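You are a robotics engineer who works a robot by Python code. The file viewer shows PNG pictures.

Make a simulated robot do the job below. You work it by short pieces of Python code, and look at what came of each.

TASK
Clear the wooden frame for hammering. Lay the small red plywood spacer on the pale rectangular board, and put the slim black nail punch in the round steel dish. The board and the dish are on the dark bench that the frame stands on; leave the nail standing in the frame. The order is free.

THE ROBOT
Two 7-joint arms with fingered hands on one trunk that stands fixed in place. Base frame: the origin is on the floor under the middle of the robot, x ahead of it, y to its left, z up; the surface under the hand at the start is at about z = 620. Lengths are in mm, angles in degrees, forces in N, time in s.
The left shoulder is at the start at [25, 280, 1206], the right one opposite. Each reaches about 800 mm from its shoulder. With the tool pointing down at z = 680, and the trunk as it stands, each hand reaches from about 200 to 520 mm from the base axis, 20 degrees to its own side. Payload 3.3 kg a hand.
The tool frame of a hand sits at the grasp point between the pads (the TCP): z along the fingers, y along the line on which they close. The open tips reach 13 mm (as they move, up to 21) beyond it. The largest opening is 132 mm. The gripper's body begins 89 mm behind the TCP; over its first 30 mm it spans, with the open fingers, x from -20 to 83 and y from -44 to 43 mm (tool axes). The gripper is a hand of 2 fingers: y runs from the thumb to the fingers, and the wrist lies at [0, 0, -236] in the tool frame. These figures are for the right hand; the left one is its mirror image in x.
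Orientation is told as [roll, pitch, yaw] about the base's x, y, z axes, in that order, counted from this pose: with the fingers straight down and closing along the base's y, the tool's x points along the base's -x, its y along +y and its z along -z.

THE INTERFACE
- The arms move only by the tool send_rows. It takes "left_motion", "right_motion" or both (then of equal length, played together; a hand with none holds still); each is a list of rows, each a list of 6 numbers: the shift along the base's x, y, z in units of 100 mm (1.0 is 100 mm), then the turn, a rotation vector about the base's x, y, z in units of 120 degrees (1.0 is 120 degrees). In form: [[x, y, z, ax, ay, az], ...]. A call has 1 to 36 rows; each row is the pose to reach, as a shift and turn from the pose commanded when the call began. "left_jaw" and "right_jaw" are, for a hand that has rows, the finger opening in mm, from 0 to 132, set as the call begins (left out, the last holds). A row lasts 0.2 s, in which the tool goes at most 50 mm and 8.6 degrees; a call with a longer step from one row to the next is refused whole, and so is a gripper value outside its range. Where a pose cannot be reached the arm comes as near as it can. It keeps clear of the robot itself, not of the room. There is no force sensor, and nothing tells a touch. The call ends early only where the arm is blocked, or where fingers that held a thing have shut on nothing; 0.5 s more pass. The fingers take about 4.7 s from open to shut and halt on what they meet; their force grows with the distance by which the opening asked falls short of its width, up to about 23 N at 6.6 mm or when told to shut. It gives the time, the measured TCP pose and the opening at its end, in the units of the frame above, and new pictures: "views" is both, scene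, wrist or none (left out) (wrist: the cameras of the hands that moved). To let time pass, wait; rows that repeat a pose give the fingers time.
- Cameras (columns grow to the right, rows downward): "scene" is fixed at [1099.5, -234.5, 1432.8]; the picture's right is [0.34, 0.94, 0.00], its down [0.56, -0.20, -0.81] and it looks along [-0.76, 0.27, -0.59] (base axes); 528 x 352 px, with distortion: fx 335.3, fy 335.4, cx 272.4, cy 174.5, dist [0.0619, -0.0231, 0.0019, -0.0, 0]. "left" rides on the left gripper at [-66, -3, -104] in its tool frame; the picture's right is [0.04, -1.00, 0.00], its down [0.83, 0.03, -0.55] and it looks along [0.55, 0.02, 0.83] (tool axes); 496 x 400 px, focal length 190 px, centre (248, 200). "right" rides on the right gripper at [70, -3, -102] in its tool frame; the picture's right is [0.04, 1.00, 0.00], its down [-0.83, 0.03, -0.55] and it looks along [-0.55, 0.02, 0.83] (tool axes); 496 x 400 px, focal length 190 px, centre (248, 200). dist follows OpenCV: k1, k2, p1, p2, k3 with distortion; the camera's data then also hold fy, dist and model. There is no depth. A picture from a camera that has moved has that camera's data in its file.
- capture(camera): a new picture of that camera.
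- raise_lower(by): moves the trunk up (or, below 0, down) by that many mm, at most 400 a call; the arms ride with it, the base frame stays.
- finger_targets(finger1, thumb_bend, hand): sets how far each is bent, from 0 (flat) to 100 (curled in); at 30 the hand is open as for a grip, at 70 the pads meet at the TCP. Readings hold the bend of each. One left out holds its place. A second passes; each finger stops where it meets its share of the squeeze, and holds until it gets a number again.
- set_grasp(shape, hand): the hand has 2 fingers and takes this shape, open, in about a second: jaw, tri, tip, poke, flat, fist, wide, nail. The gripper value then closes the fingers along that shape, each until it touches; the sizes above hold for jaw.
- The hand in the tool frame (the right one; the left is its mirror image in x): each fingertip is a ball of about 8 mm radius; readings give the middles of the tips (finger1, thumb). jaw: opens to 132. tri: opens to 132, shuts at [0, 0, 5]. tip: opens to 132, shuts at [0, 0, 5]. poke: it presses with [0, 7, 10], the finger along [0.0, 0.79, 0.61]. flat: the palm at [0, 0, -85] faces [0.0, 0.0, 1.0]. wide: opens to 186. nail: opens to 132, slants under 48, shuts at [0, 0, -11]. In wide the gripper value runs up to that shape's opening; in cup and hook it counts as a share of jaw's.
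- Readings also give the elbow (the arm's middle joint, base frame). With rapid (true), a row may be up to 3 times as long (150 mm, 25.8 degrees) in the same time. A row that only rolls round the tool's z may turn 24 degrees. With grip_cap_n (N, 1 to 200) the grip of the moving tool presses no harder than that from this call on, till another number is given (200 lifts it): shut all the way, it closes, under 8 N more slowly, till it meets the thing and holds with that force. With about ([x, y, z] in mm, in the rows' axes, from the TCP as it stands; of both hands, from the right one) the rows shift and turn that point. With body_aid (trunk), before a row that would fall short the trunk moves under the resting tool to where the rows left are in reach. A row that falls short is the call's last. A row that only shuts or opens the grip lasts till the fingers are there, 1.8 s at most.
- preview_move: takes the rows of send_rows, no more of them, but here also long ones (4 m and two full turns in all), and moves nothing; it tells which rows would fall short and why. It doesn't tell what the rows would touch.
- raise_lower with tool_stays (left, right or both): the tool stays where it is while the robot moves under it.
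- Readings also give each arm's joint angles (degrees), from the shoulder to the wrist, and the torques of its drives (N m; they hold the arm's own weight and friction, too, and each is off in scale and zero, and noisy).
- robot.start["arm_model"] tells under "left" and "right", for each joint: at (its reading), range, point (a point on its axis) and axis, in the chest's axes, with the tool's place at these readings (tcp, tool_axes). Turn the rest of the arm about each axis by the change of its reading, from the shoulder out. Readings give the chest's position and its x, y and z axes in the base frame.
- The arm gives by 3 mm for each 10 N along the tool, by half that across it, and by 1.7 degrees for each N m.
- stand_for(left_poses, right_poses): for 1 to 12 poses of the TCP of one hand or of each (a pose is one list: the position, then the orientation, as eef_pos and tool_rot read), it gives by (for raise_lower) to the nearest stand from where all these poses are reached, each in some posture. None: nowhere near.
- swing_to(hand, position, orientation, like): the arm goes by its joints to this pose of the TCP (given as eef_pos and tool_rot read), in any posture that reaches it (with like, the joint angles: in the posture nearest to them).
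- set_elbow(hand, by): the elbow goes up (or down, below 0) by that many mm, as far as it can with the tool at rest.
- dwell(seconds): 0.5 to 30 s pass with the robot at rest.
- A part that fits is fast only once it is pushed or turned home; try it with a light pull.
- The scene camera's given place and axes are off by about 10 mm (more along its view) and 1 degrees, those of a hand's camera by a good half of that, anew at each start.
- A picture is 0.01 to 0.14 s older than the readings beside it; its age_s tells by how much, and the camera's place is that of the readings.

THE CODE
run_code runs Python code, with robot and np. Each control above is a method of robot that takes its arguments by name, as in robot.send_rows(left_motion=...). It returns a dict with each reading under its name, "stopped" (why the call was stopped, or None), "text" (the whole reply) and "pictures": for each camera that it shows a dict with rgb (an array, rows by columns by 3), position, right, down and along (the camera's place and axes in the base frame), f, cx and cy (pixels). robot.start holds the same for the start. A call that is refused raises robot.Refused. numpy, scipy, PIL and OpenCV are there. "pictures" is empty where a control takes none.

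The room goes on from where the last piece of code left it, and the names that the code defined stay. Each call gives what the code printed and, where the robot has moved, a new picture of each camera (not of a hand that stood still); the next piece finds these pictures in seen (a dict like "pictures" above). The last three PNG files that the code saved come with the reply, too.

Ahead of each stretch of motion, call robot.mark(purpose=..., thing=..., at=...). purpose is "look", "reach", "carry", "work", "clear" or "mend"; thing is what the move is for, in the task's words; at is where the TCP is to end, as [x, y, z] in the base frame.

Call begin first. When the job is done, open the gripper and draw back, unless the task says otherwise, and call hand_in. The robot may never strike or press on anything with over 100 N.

Request:
begin()

```text
The code runs in /workdir/runs/start0.
time: 0.0
left_eef_pos: [386.2, 136.9, 1224.4]
left_tool_rot: [0.1, 0.1, 0.0]
left_width: 132.1
left_shape: jaw
left_bend: [30.0, 30.0]
left_fingertips: [[-0.4, 73.9, 5.6], [0.7, -75.4, 4.9]]
left_joint angles: [158.3, -7.2, -142.6, 71.7, -62.6, 80.5, -115.1]
left_joint torques: [9.5, 4.44, 0.53, -4.09, -0.1, 0.02, 0.01]
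left_elbow: [155.9, 225.9, 1459.1]
right_eef_pos: [449.6, -218.4, 1110.4]
right_tool_rot: [0.1, 0.0, 0.0]
right_width: 132.1
right_shape: jaw
right_bend: [30.0, 30.0]
right_fingertips: [[-0.6, 74.5, 5.0], [0.5, -73.9, 5.0]]
right_joint angles: [133.7, 10.4, -124.5, 69.9, -83.8, 47.0, 49.1]
right_joint torques: [13.21, 0.57, 3.01, -2.04, 0.02, -0.01, -0.15]
right_elbow: [250.2, -312.1, 1386.9]
trunk travel left (down, up): [-487.0, 273.0]
chest position: [9.4, -0.4, 1205.9]
chest axes: [[0.9997, -0.0002, -0.0264], [0.0002, 1.0, 0.0005], [0.0264, -0.0005, 0.9997]]
at 0 s; pictures: scene, right, left
```

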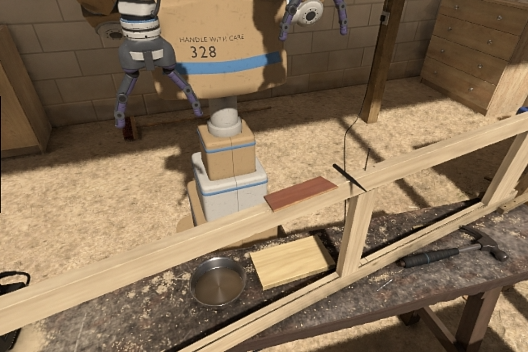

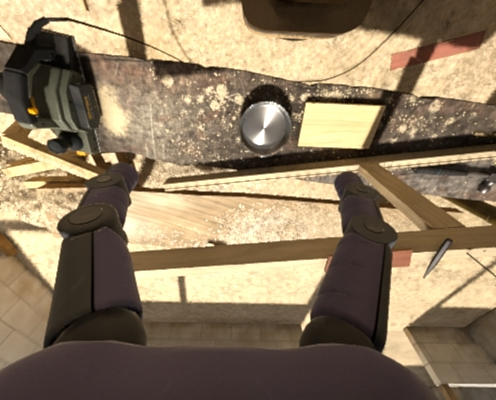

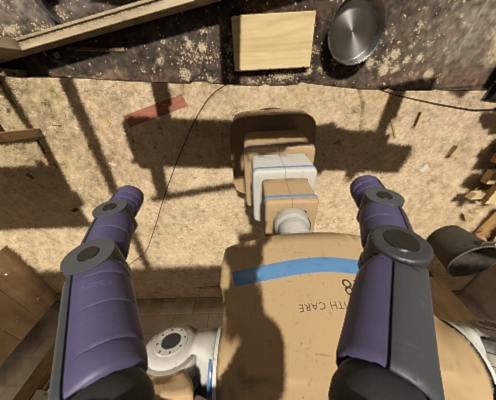

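```python
from PIL import Image
import cv2, json
S=robot.start
print(S.keys())
for k,p in S['pictures'].items():
    print(k,{a:(b if a!='rgb' else b.shape) for a,b in p.items()})
print(S['arm_model'])
def up(p,name,box=None,s=3):
    im=Image.fromarray(np.asarray(p['rgb']).astype(np.uint8))
    if box: im=im.crop(box)
    im=im.resize((im.width*s,im.height*s),Image.BICUBIC); im.save(name)
up(S['pictures']['scene'],'a.png',None,3)
up(S['pictures']['right'],'b.png',None,3)
up(S['pictures']['left'],'c.png',None,3)
```

```text
dict_keys(['stopped', 'text', 'time', 'left_eef_pos', 'left_tool_rot', 'left_width', 'left_shape', 'left_bend', 'left_fingertips', 'left_joint angles', 'left_joint torques', 'left_elbow', 'right_eef_pos', 'right_tool_rot', 'right_width', 'right_shape', 'right_bend', 'right_fingertips', 'right_joint angles', 'right_joint torques', 'right_elbow', 'trunk travel left (down, up)', 'chest position', 'chest axes', 'pictures', 'arm_model'])
scene {'position': array([1099.5, -234.5, 1432.8]), 'right': array([0.3383, 0.941 , 0.    ]), 'down': array([ 0.557 , -0.2003, -0.806 ]), 'along': array([-0.7585,  0.2727, -0.5919]), 'f': 335.3, 'cx': 272.4, 'cy': 174.5, 'fy': 335.4, 'dist': array([ 0.0619, -0.0231,  0.0019, -0.    ,  0.    ]), 'model': 'radial', 'age_s': 0.113, 'rgb': (352, 528, 3)}
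right {'position': array([ 380.2, -222.7, 1212. ]), 'right': array([-0.039 ,  0.9993,  0.    ]), 'down': array([0.8323, 0.0325, 0.5533]), 'along': array([ 0.5528,  0.0216, -0.833 ]), 'f': 189.7, 'cx': 248.0, 'cy': 200.0, 'age_s': 0.11, 'rgb': (400, 496, 3)}
left {'position': array([ 452. ,  133.5, 1329.1]), 'right': array([-0.0423, -0.9991,  0.0011]), 'down': array([-0.8317,  0.0358,  0.554 ]), 'along': array([-0.5535,  0.0225, -0.8325]), 'f': 189.7, 'cx': 248.0, 'cy': 200.0, 'age_s': 0.106, 'rgb': (400, 496, 3)}
{'left': {'at': [158.31, -7.22, -142.58, 71.71, -62.59, 80.45, -115.08], 'range': [[-66.0, 170.0], [-23.0, 147.0], [-147.0, 147.0], [2.0, 144.0], [-84.0, 84.0], [-115.0, 115.0], [-172.0, 172.0]], 'point': [[15.4, 214.8, 0.8], [15.4, 280.8, 0.7], [47.2, 269.9, 81.4], [141.3, 227.3, 259.4], [301.1, 108.1, 276.8], [364.6, 137.7, 266.9], [366.2, 137.7, 211.9]], 'axis': [[0.0, -1.0, 0.0005], [-0.9306, 0.0002, 0.3661], [-0.3632, 0.1252, -0.9233], [0.602, 0.7878, -0.13], [-0.1217, -0.0703, -0.9901], [-0.4234, 0.9058, -0.0123], [-0.0289, 0.0001, 0.9996]], 'slides': [False, False, False, False, False, False, False], 'tcp': [371.4, 137.7, 30.6], 'tool_axes': [[-0.9996, 0.0002, -0.0289], [0.0002, 1.0, -0.0001], [0.0289, -0.0001, -0.9996]]}, 'right': {'at': [133.7, 10.38, -124.54, 69.9, -83.78, 46.95, 49.08], 'range': [[-66.0, 170.0], [-23.0, 147.0], [-147.0, 147.0], [2.0, 144.0], [-84.0, 84.0], [-115.0, 115.0], [-172.0, 172.0]], 'point': [[15.4, -213.6, 1.0], [15.4, -279.6, 1.0], [77.3, -295.3, 60.6], [235.9, -309.0, 191.1], [391.1, -183.3, 201.8], [431.6, -217.2, 154.6], [433.3, -217.2, 99.7]], 'axis': [[0.0, -1.0, 0.0005], [0.6936, -0.0004, -0.7203], [0.7085, -0.1798, 0.6824], [-0.4978, 0.558, 0.6639], [0.4935, -0.4472, 0.746], [0.6551, 0.7553, 0.0195], [0.0299, -0.0001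, -0.9996]], 'slides': [False, False, False, False, False, False, False], 'tcp': [438.7, -217.2, -81.6], 'tool_axes': [[-0.9996, 0.0004, -0.0299], [0.0004, 1.0, -0.0001], [0.0299, -0.0001, -0.9996]]}}
at 0 s; pictures: a.png, b.png, c.png
```

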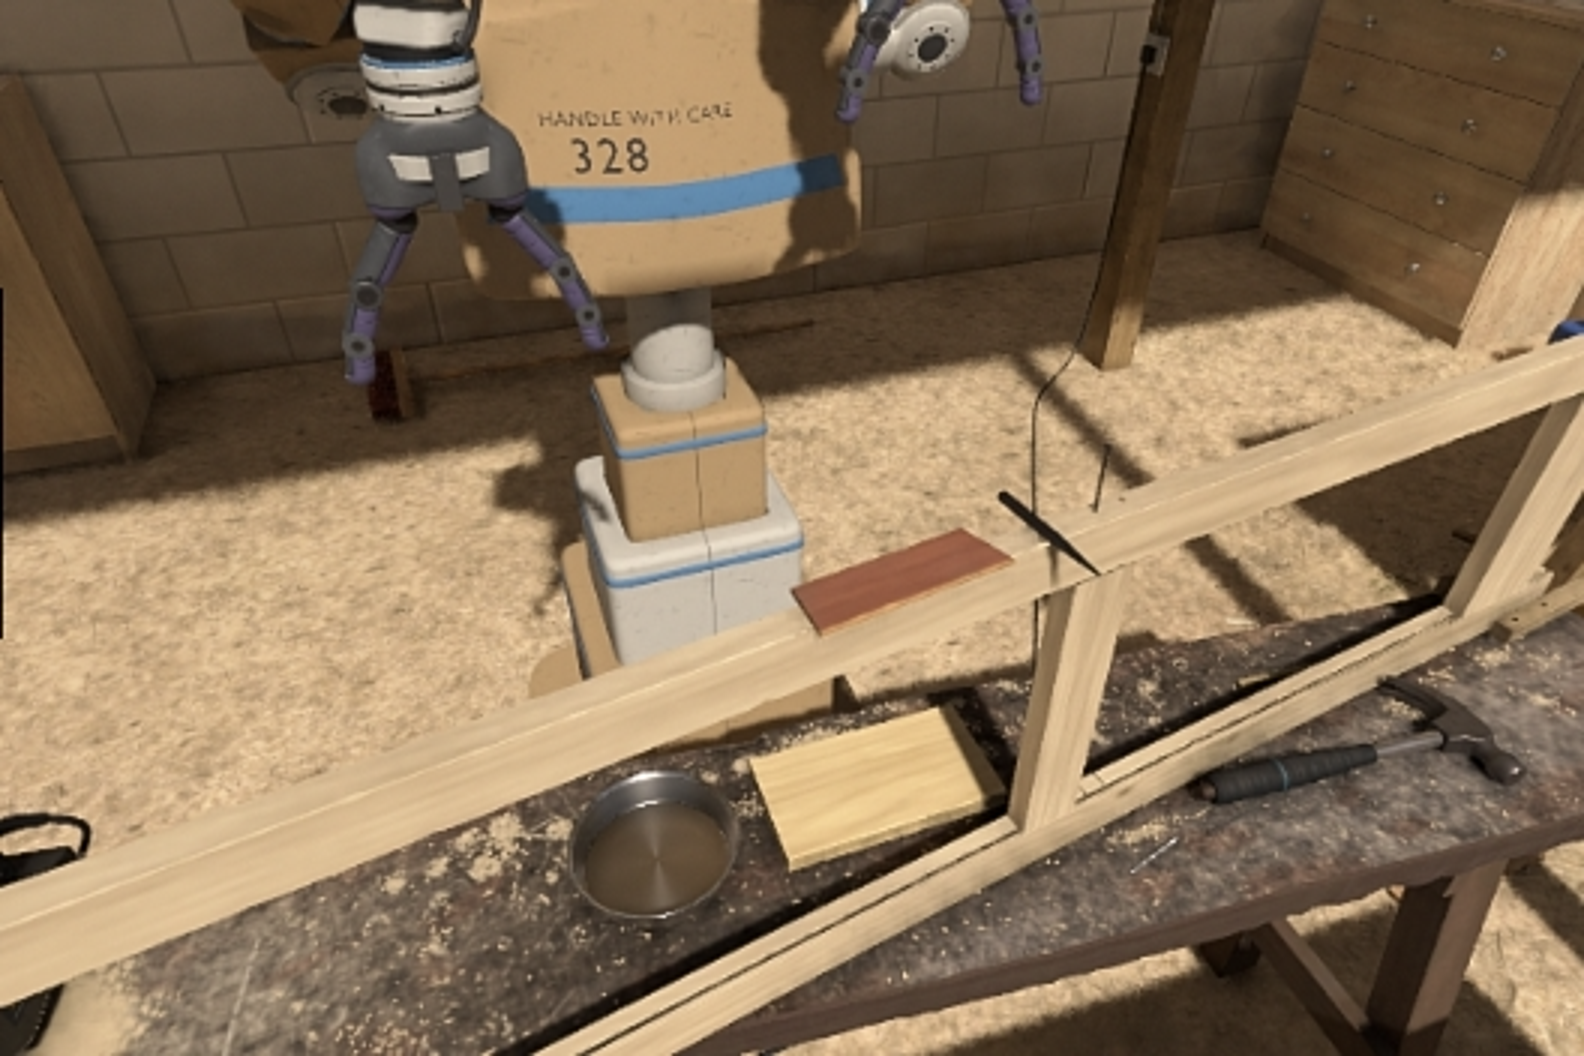

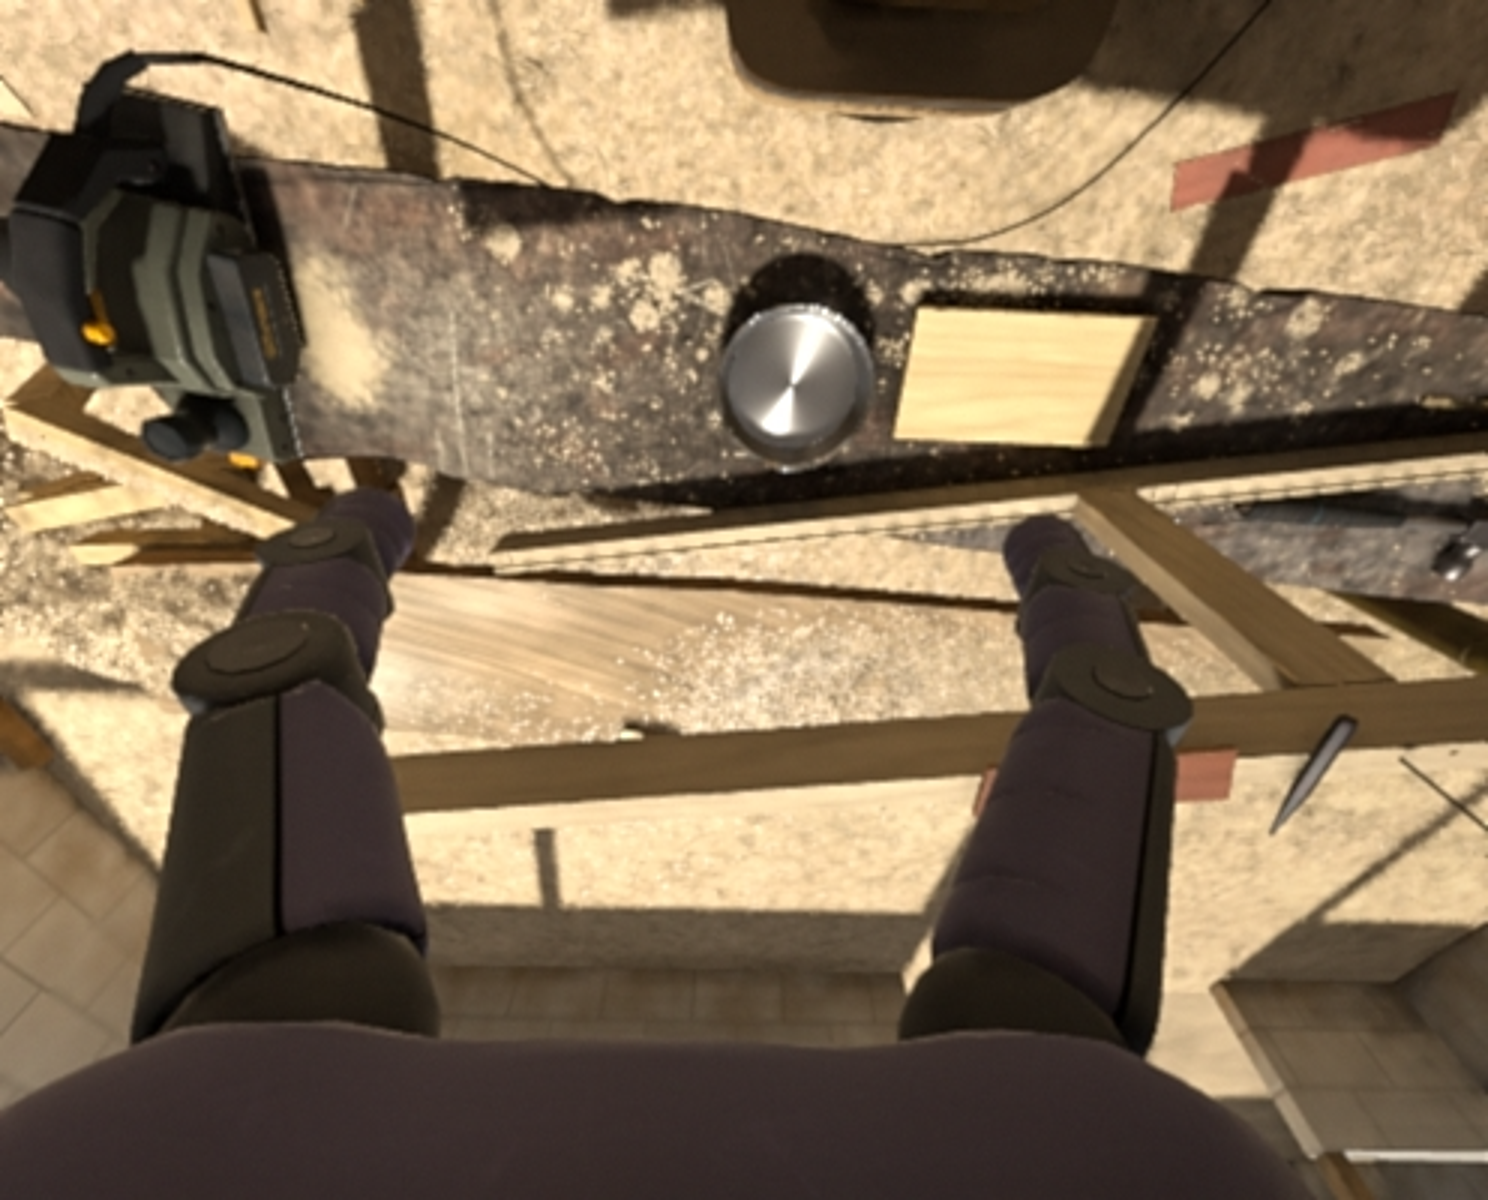

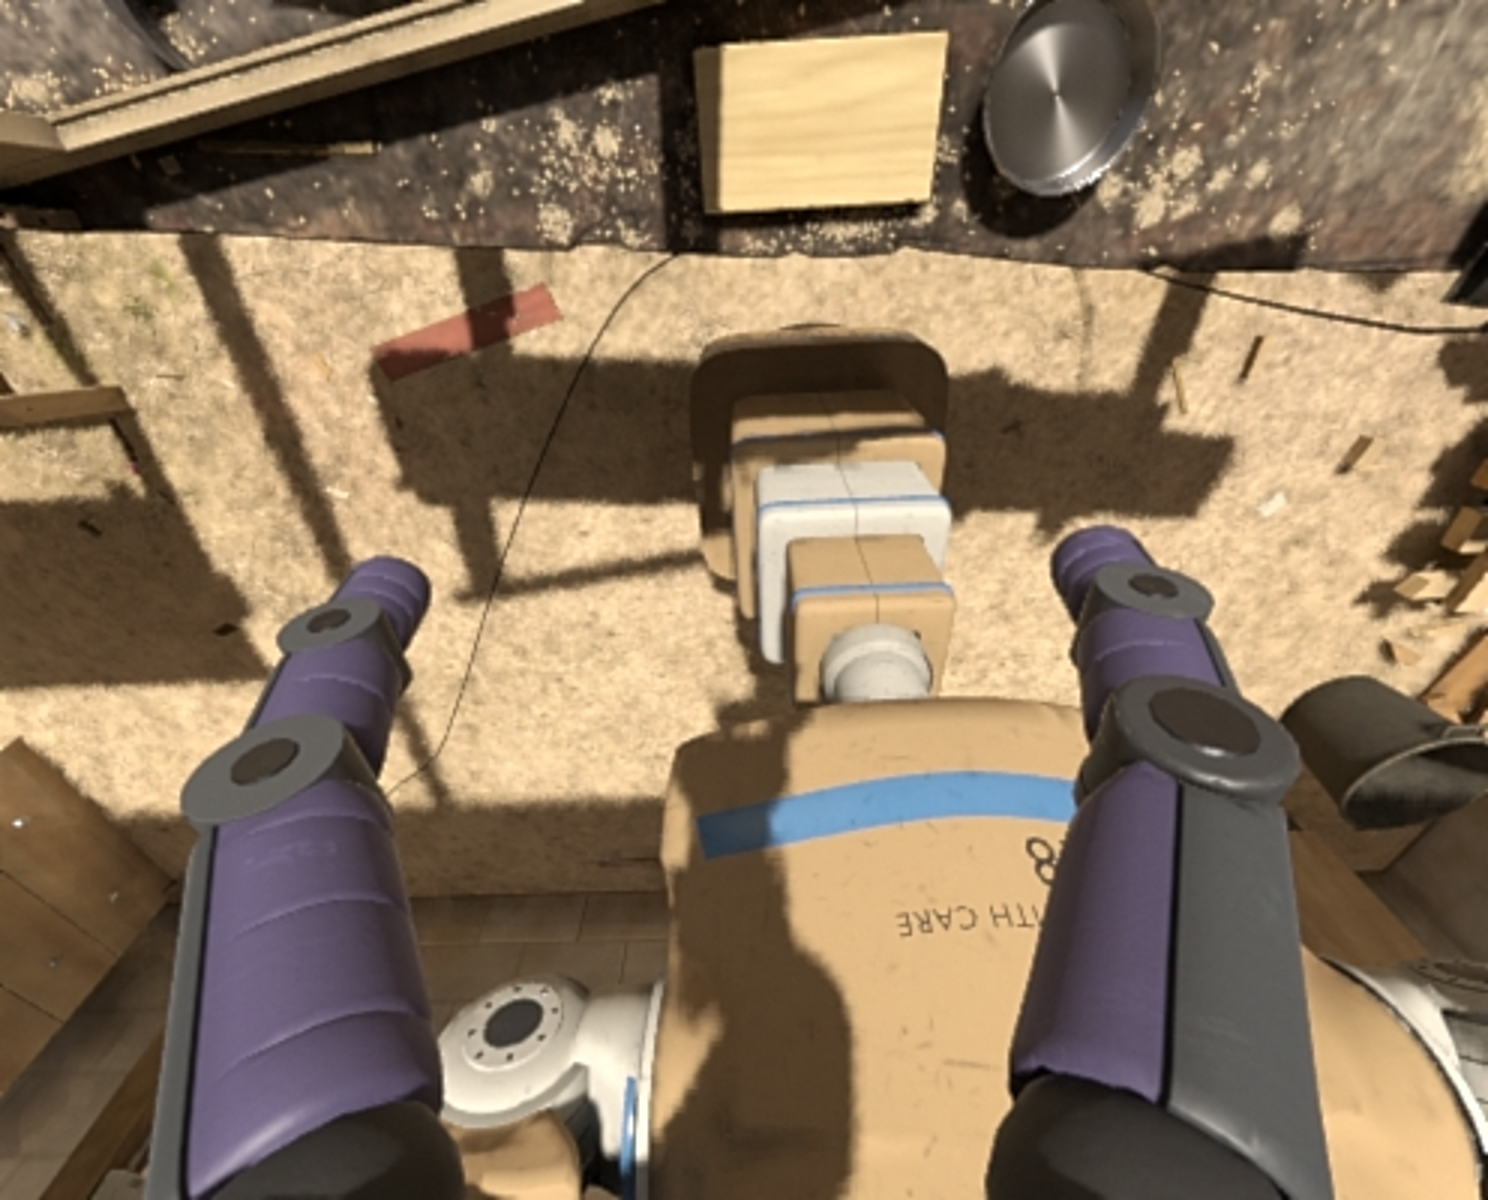

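```python
P0=S['pictures']
def upg(p,name,box,s=8,step=10):
    from PIL import ImageDraw
    im=Image.fromarray(np.asarray(p['rgb']).astype(np.uint8)).crop(box)
    im=im.resize((im.width*s,im.height*s),Image.BICUBIC)
    d=ImageDraw.Draw(im)
    for x in range((box[0]//step+1)*step,box[2],step):
        X=(x-box[0]+.5)*s; d.line([X,0,X,8],fill=(0,255,255)); d.text((X+2,8),str(x),fill=(0,255,255))
    for y in range((box[1]//step+1)*step,box[3],step):
        Y=(y-box[1]+.5)*s; d.line([0,Y,8,Y],fill=(0,255,255)); d.text((10,Y-4),str(y),fill=(0,255,255))
    im.save(name)
upg(P0['scene'],'a.png',(250,135,390,225),10)
upg(P0['right'],'b.png',(310,210,496,300),8)
upg(P0['scene'],'c.png',(180,220,370,320),8)
```

```text
at 0 s; pictures: a.png, b.png, c.png
```

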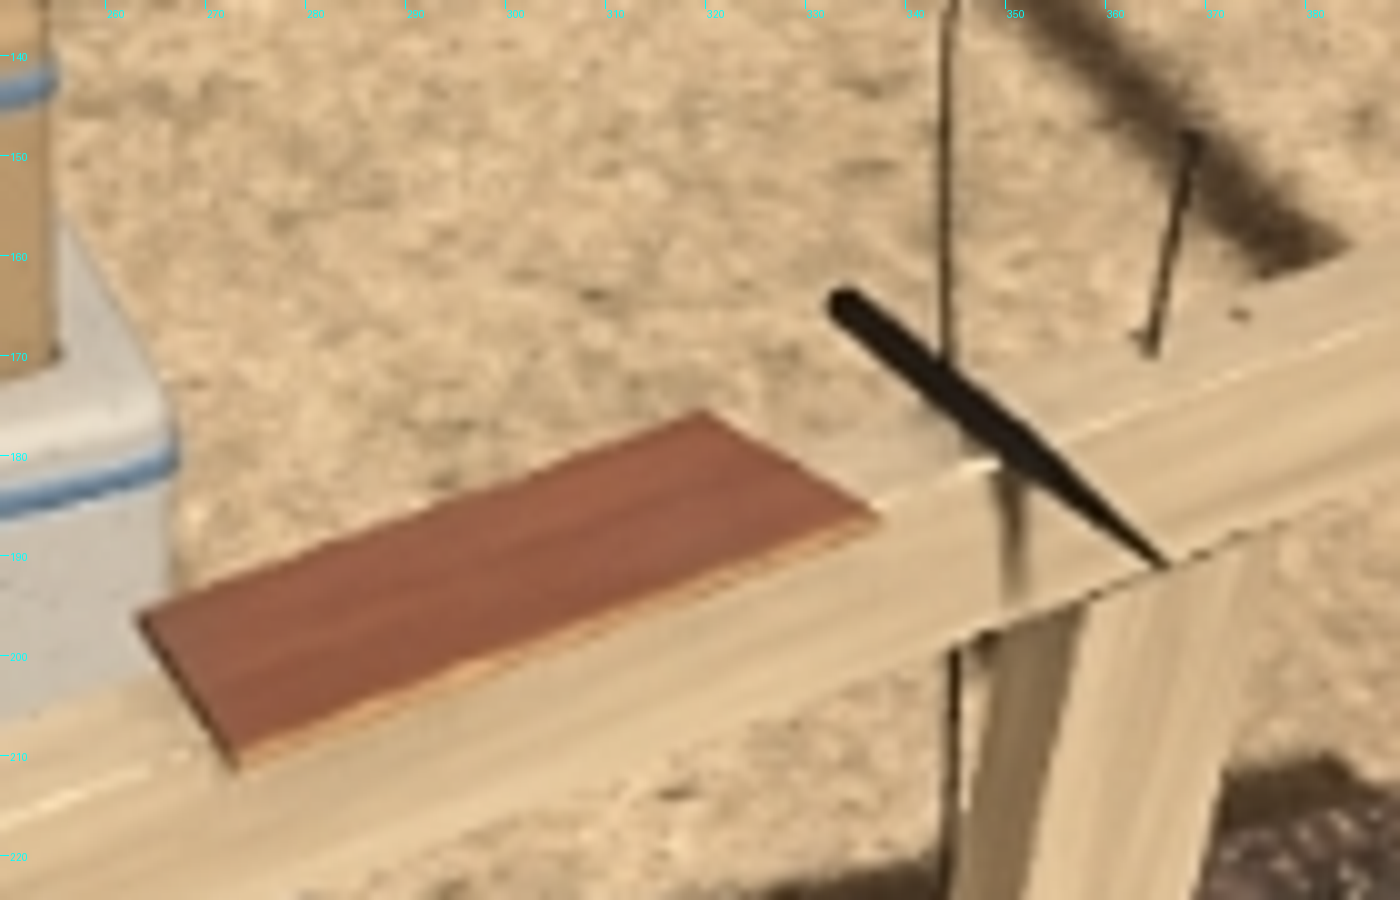

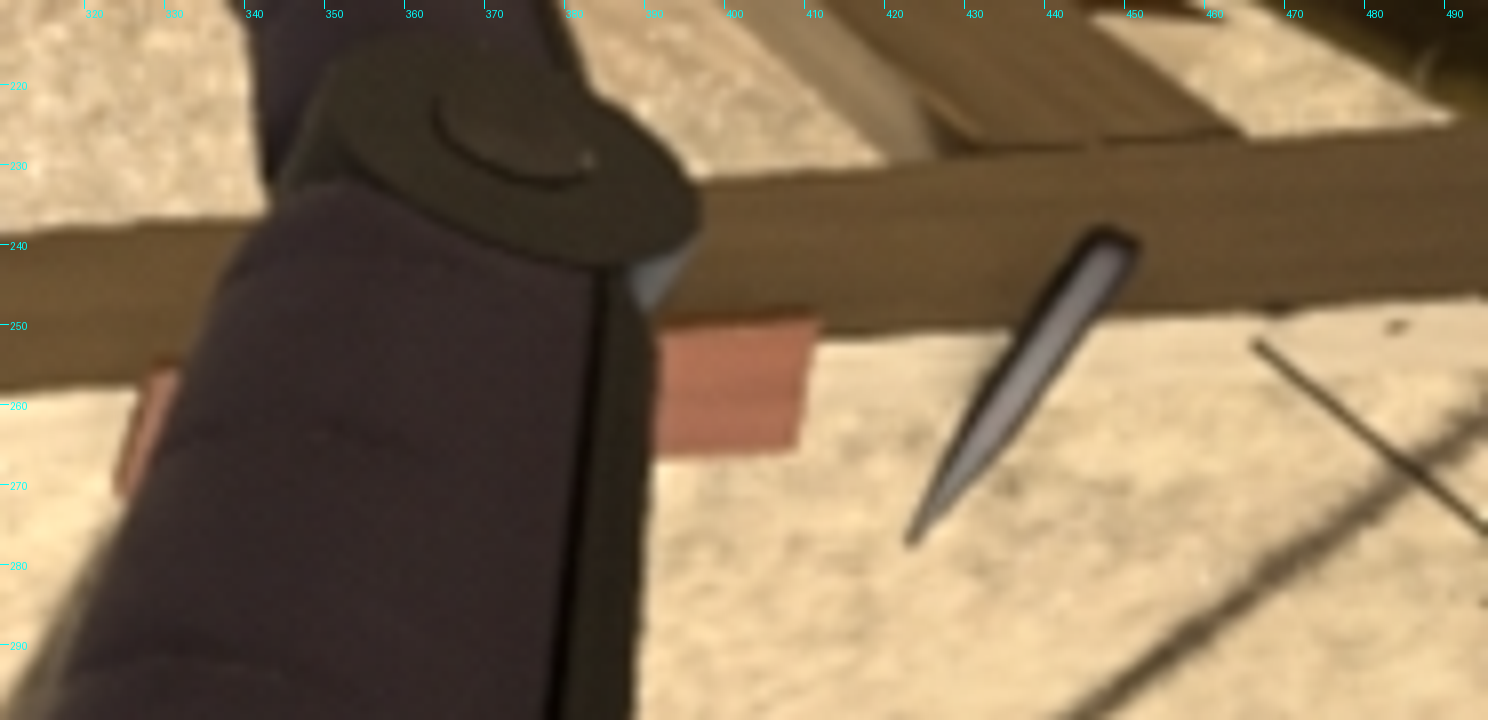

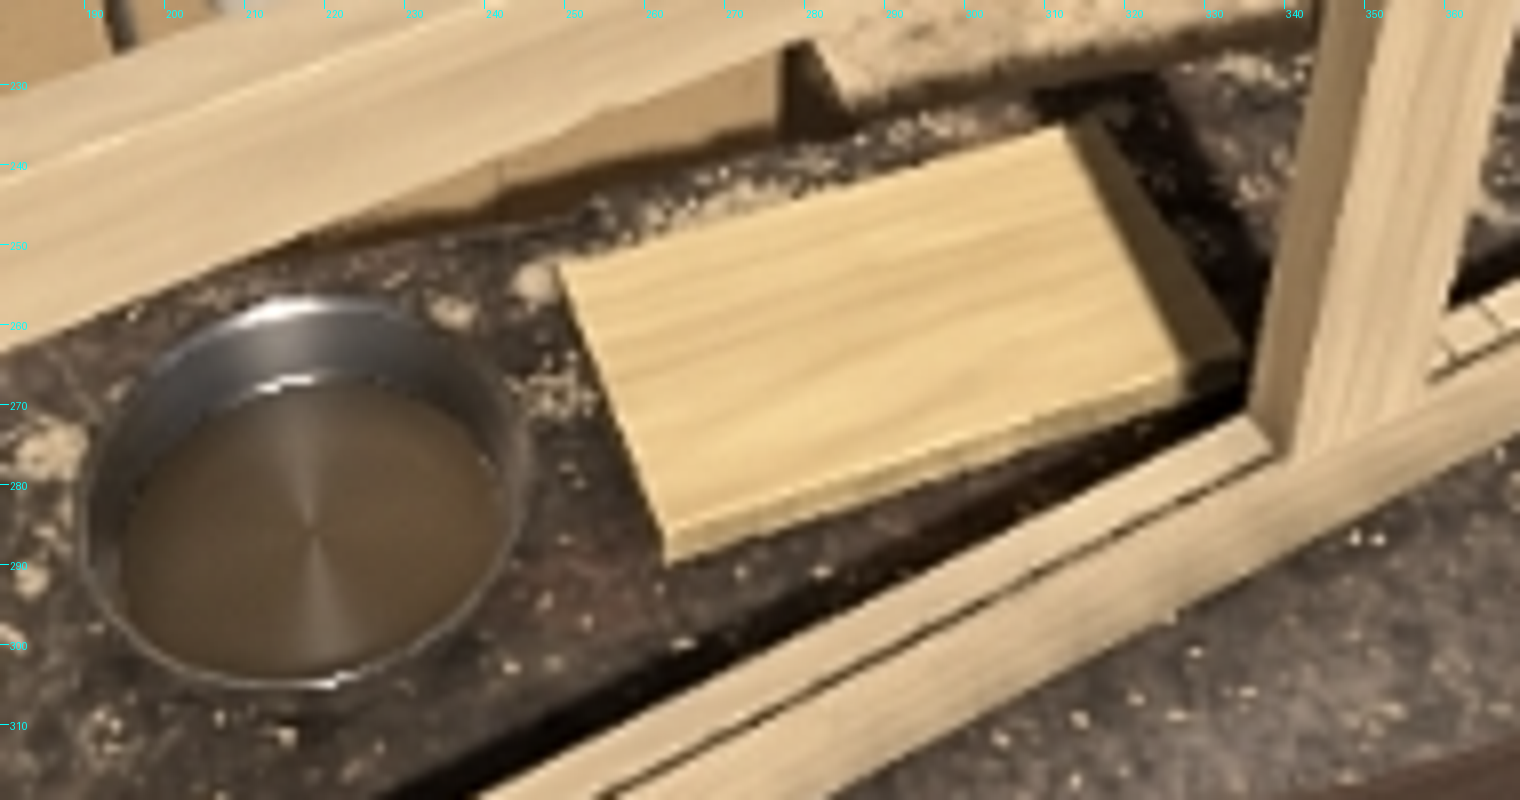

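```python
upg(P0['right'],'a.png',(230,85,400,185),8)
upg(P0['left'],'b.png',(220,0,400,90),8)
def ray(p,u,v):
    if 'dist' in p:
        K=np.array([[p['f'],0,p['cx']],[0,p['fy'],p['cy']],[0,0,1]])
        x,y=cv2.undistortPoints(np.array([[[u,v]]],float),K,np.array(p['dist'],float))[0,0]
    else:
        x=(u-p['cx'])/p['f'];y=(v-p['cy'])/p['f']
    d=np.array(p['along'])+x*np.array(p['right'])+y*np.array(p['down'])
    return np.array(p['position'],float),d/np.linalg.norm(d)
def tri(*obs):
    A=np.zeros((3,3));b=np.zeros(3);R=[]
    for p,u,v in obs:
        o,d=ray(p,u,v);M=np.eye(3)-np.outer(d,d);A+=M;b+=M@o;R.append((o,M))
    X=np.linalg.solve(A,b)
    return X.round(1),[round(float(np.linalg.norm(M@(X-o))),1) for o,M in R]
def onz(p,u,v,z):
    o,d=ray(p,u,v);return (o+d*(z-o[2])/d[2]).round(1)
def proj(p,X):
    d=np.array(X,float)-p['position'];z=d@p['along'];x=d@p['right']/z;y=d@p['down']/z
    if 'dist' in p:
        k1,k2,p1,p2,k3=p['dist'];r=x*x+y*y;g=1+k1*r+k2*r*r+k3*r**3
        x,y=x*g+2*p1*x*y+p2*(r+2*x*x),y*g+p1*(r+2*y*y)+2*p2*x*y
    return np.array([p['cx']+p['f']*x,p['cy']+p.get('fy',p['f'])*y])
sc,ri,le=P0['scene'],P0['right'],P0['left']
print('punch butt',tri((sc,333,164),(ri,448.8,239)))
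print('punch tip',tri((sc,366.3,191),(ri,423.3,277.3)))
print('sp near-left',tri((sc,319.6,175.2),(ri,412,248.6)))
print('sp far-left',tri((sc,337.7,185.8),(ri,409,265.6)))
print('sp near-right',tri((sc,263.2,195.8),(ri,328.5,255.8)))
print('sp far-right',tri((sc,273,209.5),(ri,324.5,271.5)))
print('nail foot',tri((sc,364.5,169.8),(ri,466.2,252.3)))
```

```text
punch butt (array([ 574.3,   92. , 1010.8]), [6.2, 6.2])
punch tip (array([ 674.9,  112.6, 1006.4]), [6.1, 6.1])
sp near-left (array([ 598.1,   48.2, 1009. ]), [5.3, 5.3])
sp far-left (array([ 641.5,   67.3, 1007.4]), [5.5, 5.5])
sp near-right (array([ 617.9,  -82.2, 1008.8]), [2.1, 2.1])
sp far-right (array([ 660.1,  -77.1, 1007.3]), [2.0, 2.0])
nail foot (array([ 609.5,  150.3, 1004.3]), [6.6, 6.6])
at 0 s; pictures: a.png, b.png
```

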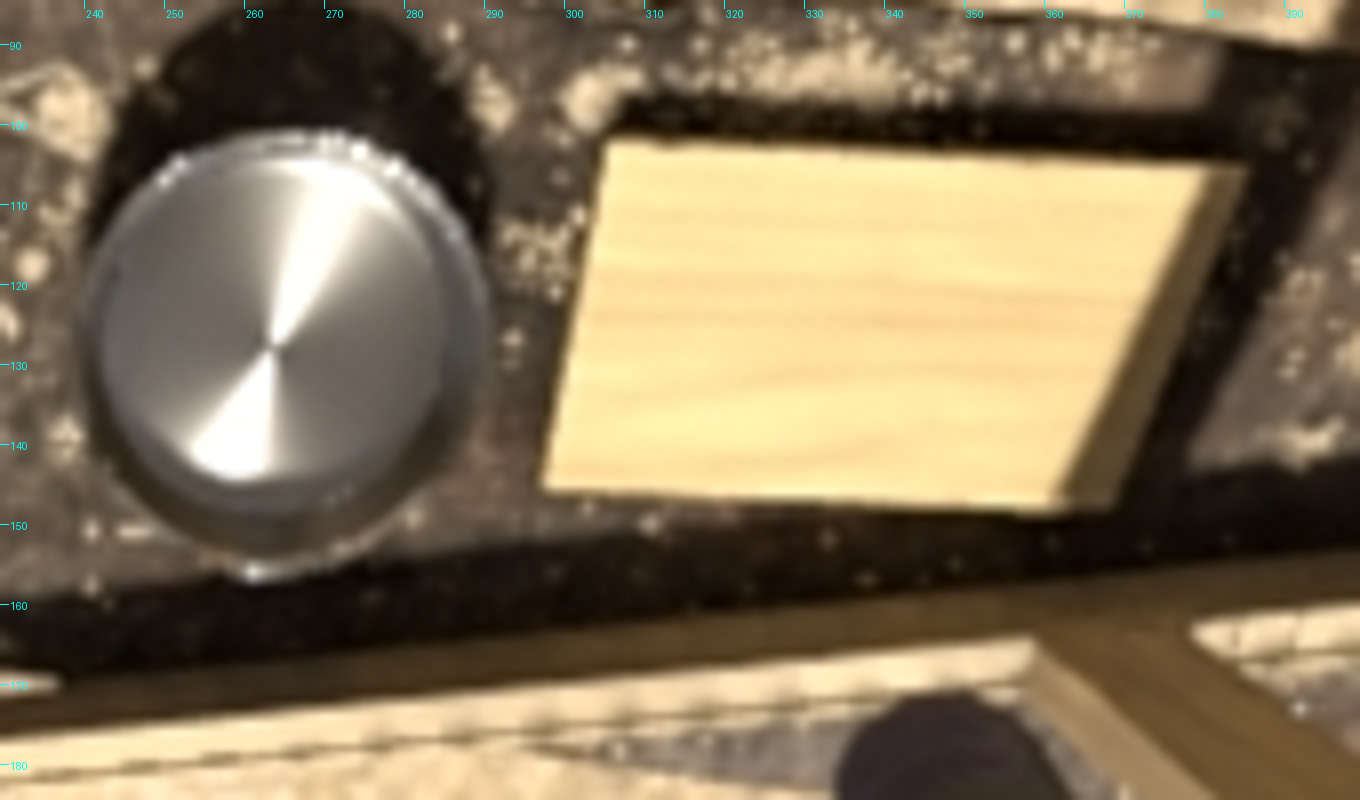

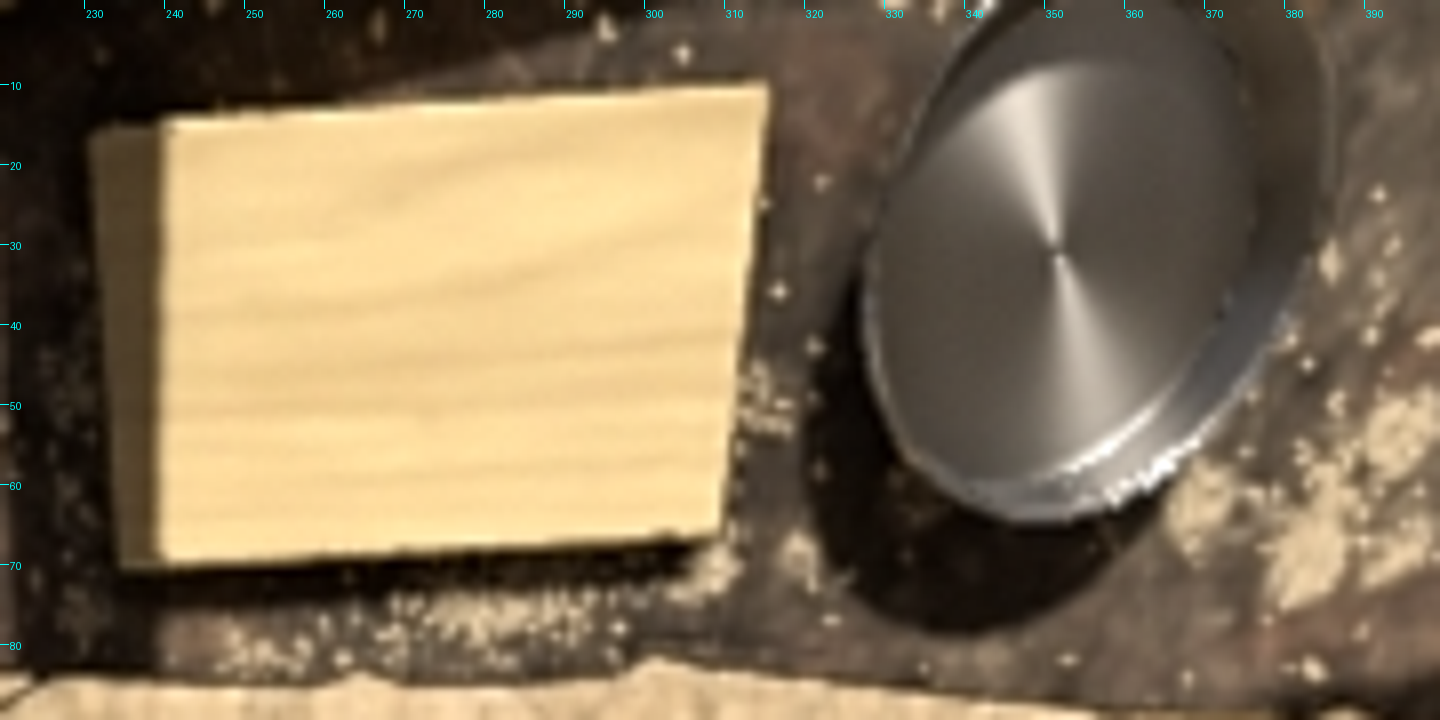

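```python
pts={
'bd near-right':[(sc,249,251.8),(ri,305.3,102),(le,309.3,66)],
'bd far-right':[(sc,262.8,285.3),(ri,297.2,145.6),(le,315.6,9.5)],
'bd near-left':[(sc,316,233.8),(ri,385.4,105),(le,234.3,70.6)],
'bd far-left':[(sc,334.8,262.6),(ri,368.8,148),(le,230.4,15.4)],
'dish c':[(sc,218.5,285.8),(ri,263.5,127.8),(le,351.7,31)],
}
for k,o in pts.items():
    print(k,tri(*o),tri(*o[:2])[0],tri(*o[1:])[0],tri(o[0],o[2])[0])
# fingertips in scene
def Rtool(rpy):
    from scipy.spatial.transform import Rotation as Ro
    return Ro.from_euler('xyz',rpy,degrees=True).as_matrix()@np.diag([-1,1,-1.])
for h in ('left','right'):
    R=Rtool(S[h+'_tool_rot'])
    for t in S[h+'_fingertips']:
        X=np.array(S[h+'_eef_pos'])+R@np.array(t)
        print(h,X,proj(sc,X),proj(P0[h],X))
upg(sc,'a.png',(100,80,220,140),10)
upg(sc,'b.png',(260,0,360,50),10)
```

```text
bd near-right (array([446.2, -62.5, 642.6]), [13.0, 10.1, 21.5]) [436.4 -69.4 646.1] [452.3 -57.6 603.7] [455.7 -60.2 656. ]
bd far-right (array([566.9, -61. , 639.5]), [11.1, 11.4, 20.7]) [556.  -66.5 638.6] [579.8 -57.1 601. ] [575.2 -58.7 654.7]
bd near-left (array([444.6, 160.3, 640.4]), [12.2, 10.6, 21.5]) [435.5 152.1 642.2] [450.9 177.3 600.6] [454.5 158.9 657.9]
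bd far-left (array([564.7, 161.7, 641. ]), [11.1, 11.4, 21.0]) [554.6 155.3 639.2] [577.8 178.1 602.6] [572.4 160.  658.2]
dish c (array([ 521. , -171.2,  630.5]), [13.5, 10.8, 21.1]) [ 509.9 -176.6  630.7] [ 530.7 -171.1  594.3] [ 530.2 -169.1  643.1]
left [ 386.59045068  210.80966128 1218.9282985 ] [348.79505346  39.76261126] [138.86539652 194.34343006]
left [ 385.49121929   61.50866695 1219.3696391 ] [289.08840916  46.00646042] [359.86092838 187.92848262]
right [ 450.2        -143.89138683 1105.53003458] [208.81313468 119.62609672] [359.71972733 202.81042473]
right [ 449.1        -292.2911608  1105.27102785] [133.98011728 130.8659917 ] [138.81244138 193.99958523]
at 0 s; pictures: a.png, b.png
```

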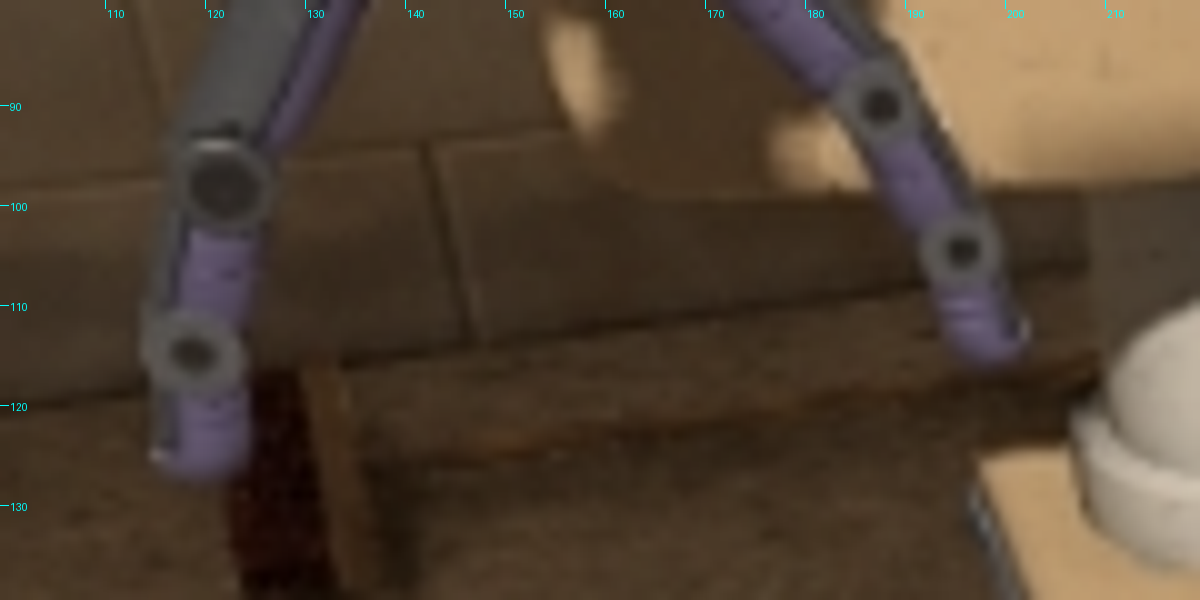

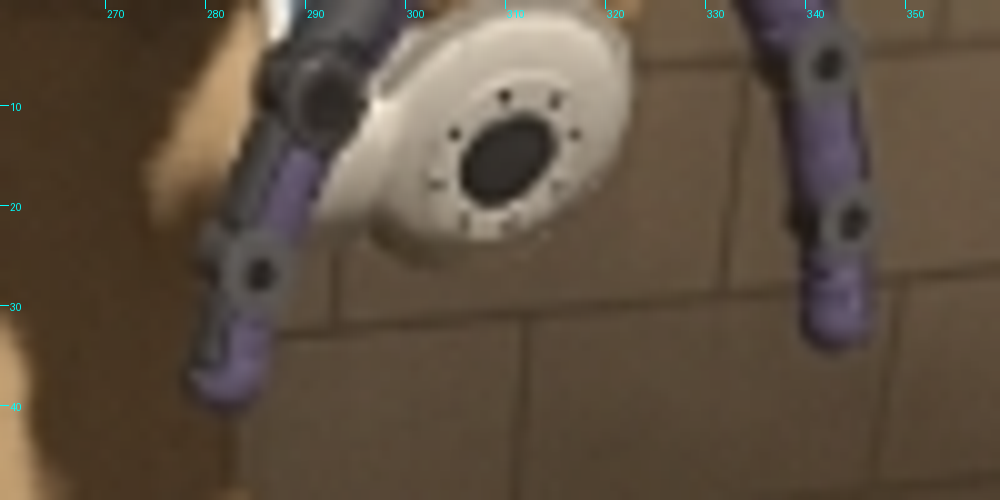

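```python
upg(ri,'a.png',(80,150,400,230),5)
upg(le,'b.png',(80,160,420,240),4)
upg(sc,'c.png',(360,90,528,320),5)
```

```text
at 0 s; pictures: a.png, b.png, c.png
```

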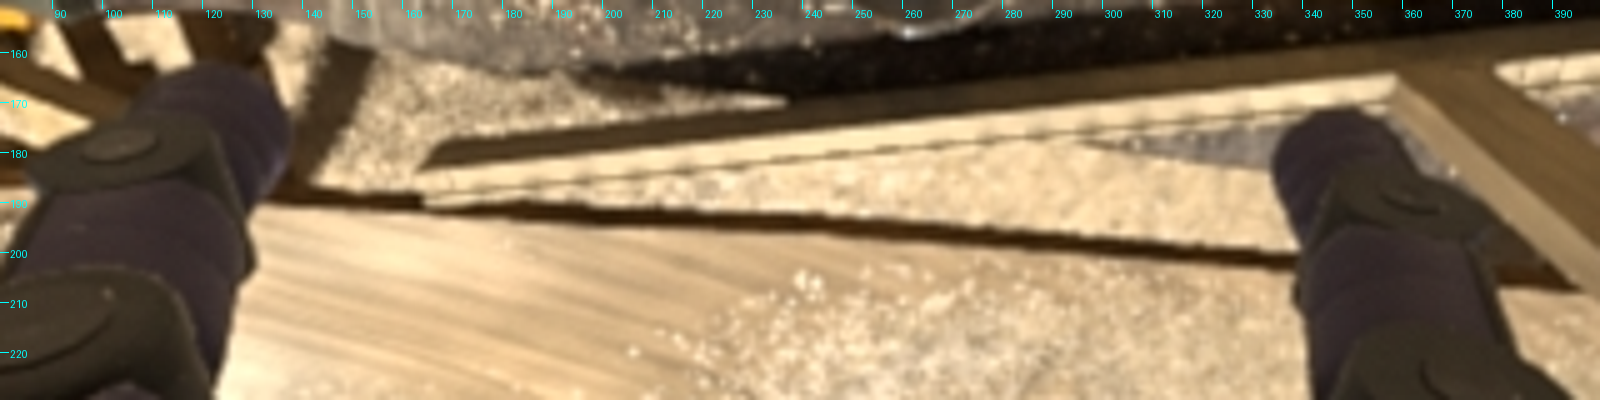

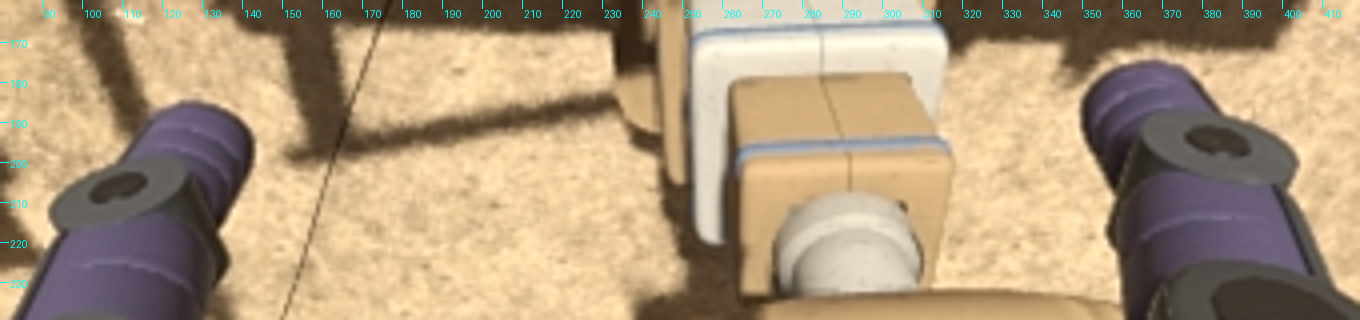

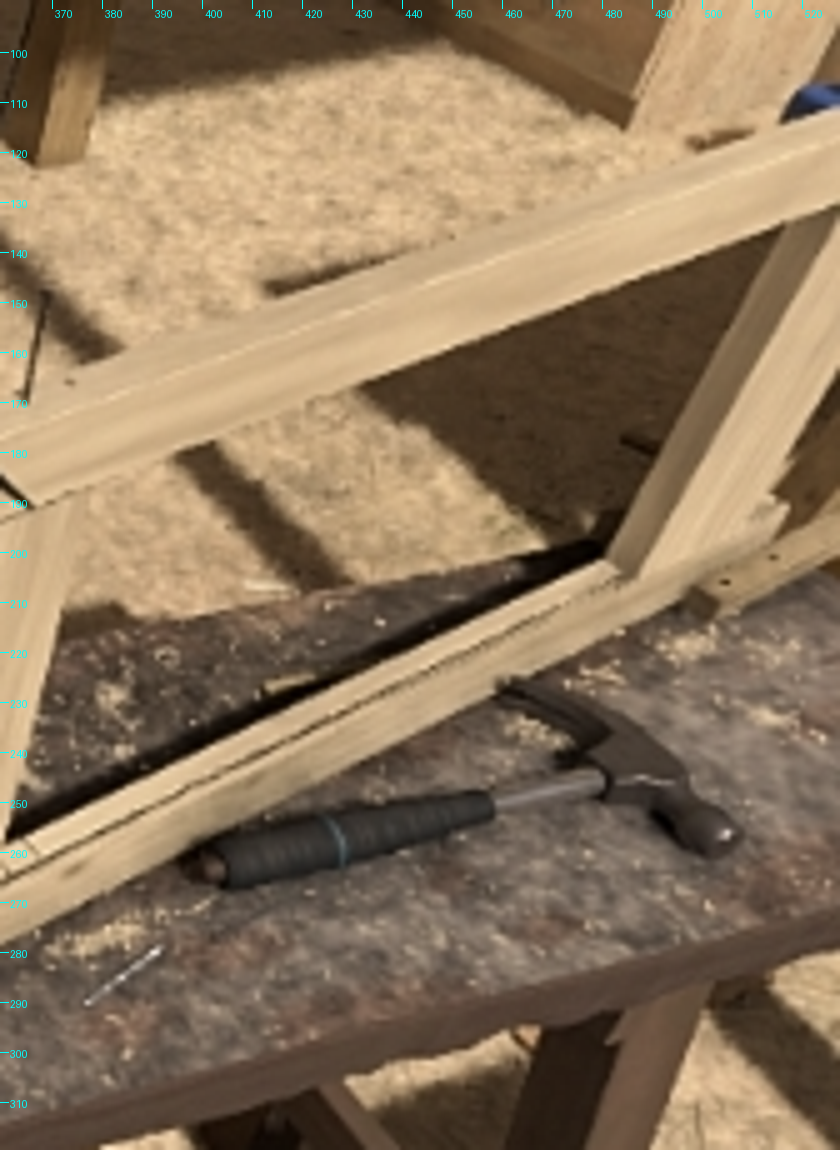

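```python
from scipy.optimize import least_squares
from scipy.spatial.transform import Rotation as Ro
def corr(p,c):
    # c: shift (3) and rotvec deg (3) in camera axes
    B=np.array([p['right'],p['down'],p['along']],float).T
    q=dict(p); q['position']=np.array(p['position'],float)+B@c[:3]
    B2=B@Ro.from_rotvec(np.radians(c[3:6])).as_matrix()
    q['right'],q['down'],q['along']=B2.T
    return q
sc['n']='scene';ri['n']='right';le['n']='left'
def tips(r,h):
    R=Rtool(r[h+'_tool_rot'])
    return [np.array(r[h+'_eef_pos'])+R@np.array(t) for t in r[h+'_fingertips']]
lt,rt=tips(S,'left'),tips(S,'right')
known=[(lt[0],sc,343.2,31,1),(lt[1],sc,282.3,37,1),(rt[0],sc,198.2,112.2,1),(rt[1],sc,119.8,123.3,1),
 (lt[0],le,128,198,2),(lt[1],le,366,188.5,2),(rt[0],ri,347.5,183.5,2),(rt[1],ri,122,176.5,2)]
pts.update({
'punch butt':[(sc,333,164),(ri,448.8,239)],
'punch tip':[(sc,366.3,191),(ri,423.3,277.3)],
'sp nl':[(sc,319.6,175.2),(ri,412,248.6)],
'sp fl':[(sc,337.7,185.8),(ri,409,265.6)],
'sp nr':[(sc,263.2,195.8),(ri,328.5,255.8)],
'sp fr':[(sc,273,209.5),(ri,324.5,271.5)],
'nail foot':[(sc,364.5,169.8),(ri,466.2,252.3)],
'spot':[(sc,373.5,165.8),(ri,484,250.2)],
})
names=['scene','right','left']
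def BA(extra=None,verbose=True):
    keys=list(pts)
    x0=np.concatenate([np.zeros(18)]+[tri(*[o[:3] for o in pts[k]])[0] for k in keys])
    def res(x):
        C={n:x[6*i:6*i+6] for i,n in enumerate(names)}
        r=[C['scene']/[10,10,15,1,1,1],C['right']/[6,6,8,.6,.6,.6],C['left']/[6,6,8,.6,.6,.6]]
        for X,p,u,v,s in known: r.append((proj(corr(p,C[p['n']]),X)-[u,v])/s)
        Q={k:x[18+3*i:21+3*i] for i,k in enumerate(keys)}
        for k in keys:
            for o in pts[k]:
                p,u,v=o[:3]; s=o[3] if len(o)>3 else .6
                r.append((proj(corr(p,C[p['n']]),Q[k])-[u,v])/s)
        r.append([(Q['dish c'][2]-623)/6])
        b=[Q[k][2] for k in keys if k.startswith('bd')]; r.append((np.array(b)-np.mean(b))/.7)
        b=[Q[k][2] for k in keys if k.startswith('sp ')]; r.append((np.array(b)-np.mean(b))/.7)
        if extra: r.append(extra(Q))
        return np.concatenate(r)
    s=least_squares(res,x0)
    x=s.x;C={n:x[6*i:6*i+6] for i,n in enumerate(names)};Q={k:x[18+3*i:21+3*i] for i,k in enumerate(keys)}
    sd=np.sqrt(np.diag(np.linalg.inv(s.jac.T@s.jac)))
    if verbose:
        print('cost',s.cost,len(s.fun)-len(x))
        for n in names: print(n,C[n].round(2))
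        for i,k in enumerate(keys): print(k,Q[k].round(1),sd[18+3*i:21+3*i].round(1),[(proj(corr(o[0],C[o[0]['n']]),Q[k])-o[1:3]).round(1).tolist() for o in pts[k]])
        print([(proj(corr(p,C[p['n']]),X)-[u,v]).round(1).tolist() for X,p,u,v,s in known])
    return C,Q
C,Q=BA()
```

```text
cost 9.862065808383024 48
scene [ 4.45  4.67 17.82 -0.58  1.02 -0.17]
right [ 9.19 10.67  1.91 -0.57  0.12  0.18]
left [ 1.7  -2.6   9.04 -0.49 -0.05  0.32]
bd near-right [453.2 -51.5 638.3] [3.3 2.2 4. ] [[-0.1, 0.3], [0.3, 0.0], [0.1, 0.2]]
bd far-right [573.3 -51.1 638.3] [3.4 2.2 4. ] [[-0.4, 0.2], [0.4, -0.1], [-0.1, -0.1]]
bd near-left [452.8 169.7 638.2] [3.6 3.  4. ] [[0.2, -0.6], [-0.2, 0.2], [0.1, 0.0]]
bd far-left [572.3 170.1 638.4] [3.5 3.  4. ] [[0.3, -0.2], [-0.5, -0.2], [-0.1, -0.0]]
dish c [ 527.2 -160.   628.1] [3.4 2.2 4. ] [[0.1, 0.2], [-0.1, -0.0], [0.0, 0.1]]
punch butt [ 590.7  103.  1010.5] [2.  2.1 2. ] [[-0.1, 0.1], [0.1, 0.0]]
punch tip [ 689.9  120.4 1009.4] [2.3 2.4 2.3] [[-0.0, 0.1], [0.0, 0.0]]
sp nl [ 615.1   59.3 1009.3] [2.  1.9 1.9] [[-0.0, 0.0], [0.0, -0.0]]
sp fl [ 657.7   76.8 1009.2] [2.1 2.1 1.9] [[-0.1, 0.1], [0.1, 0.0]]
sp nr [ 637.1  -69.9 1009.2] [2.  1.6 1.8] [[-0.1, -0.0], [0.0, 0.1]]
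sp fr [ 678.6  -65.7 1009.3] [2.2 1.8 1.9] [[0.0, 0.0], [-0.0, -0.1]]
nail foot [ 625.   159.3 1005.5] [2.2 2.4 2.2] [[0.0, -0.0], [-0.0, -0.0]]
spot [ 619.   185.3 1005.5] [2.3 2.5 2.3] [[-0.0, 0.0], [0.0, 0.0]]
[[-0.2, 0.3], [-0.4, -0.2], [0.5, -0.2], [0.5, -0.4], [0.2, -0.9], [-0.1, 0.4], [-0.3, 1.2], [0.2, -0.5]]
at 0 s; pictures: none, as the robot has not moved
```

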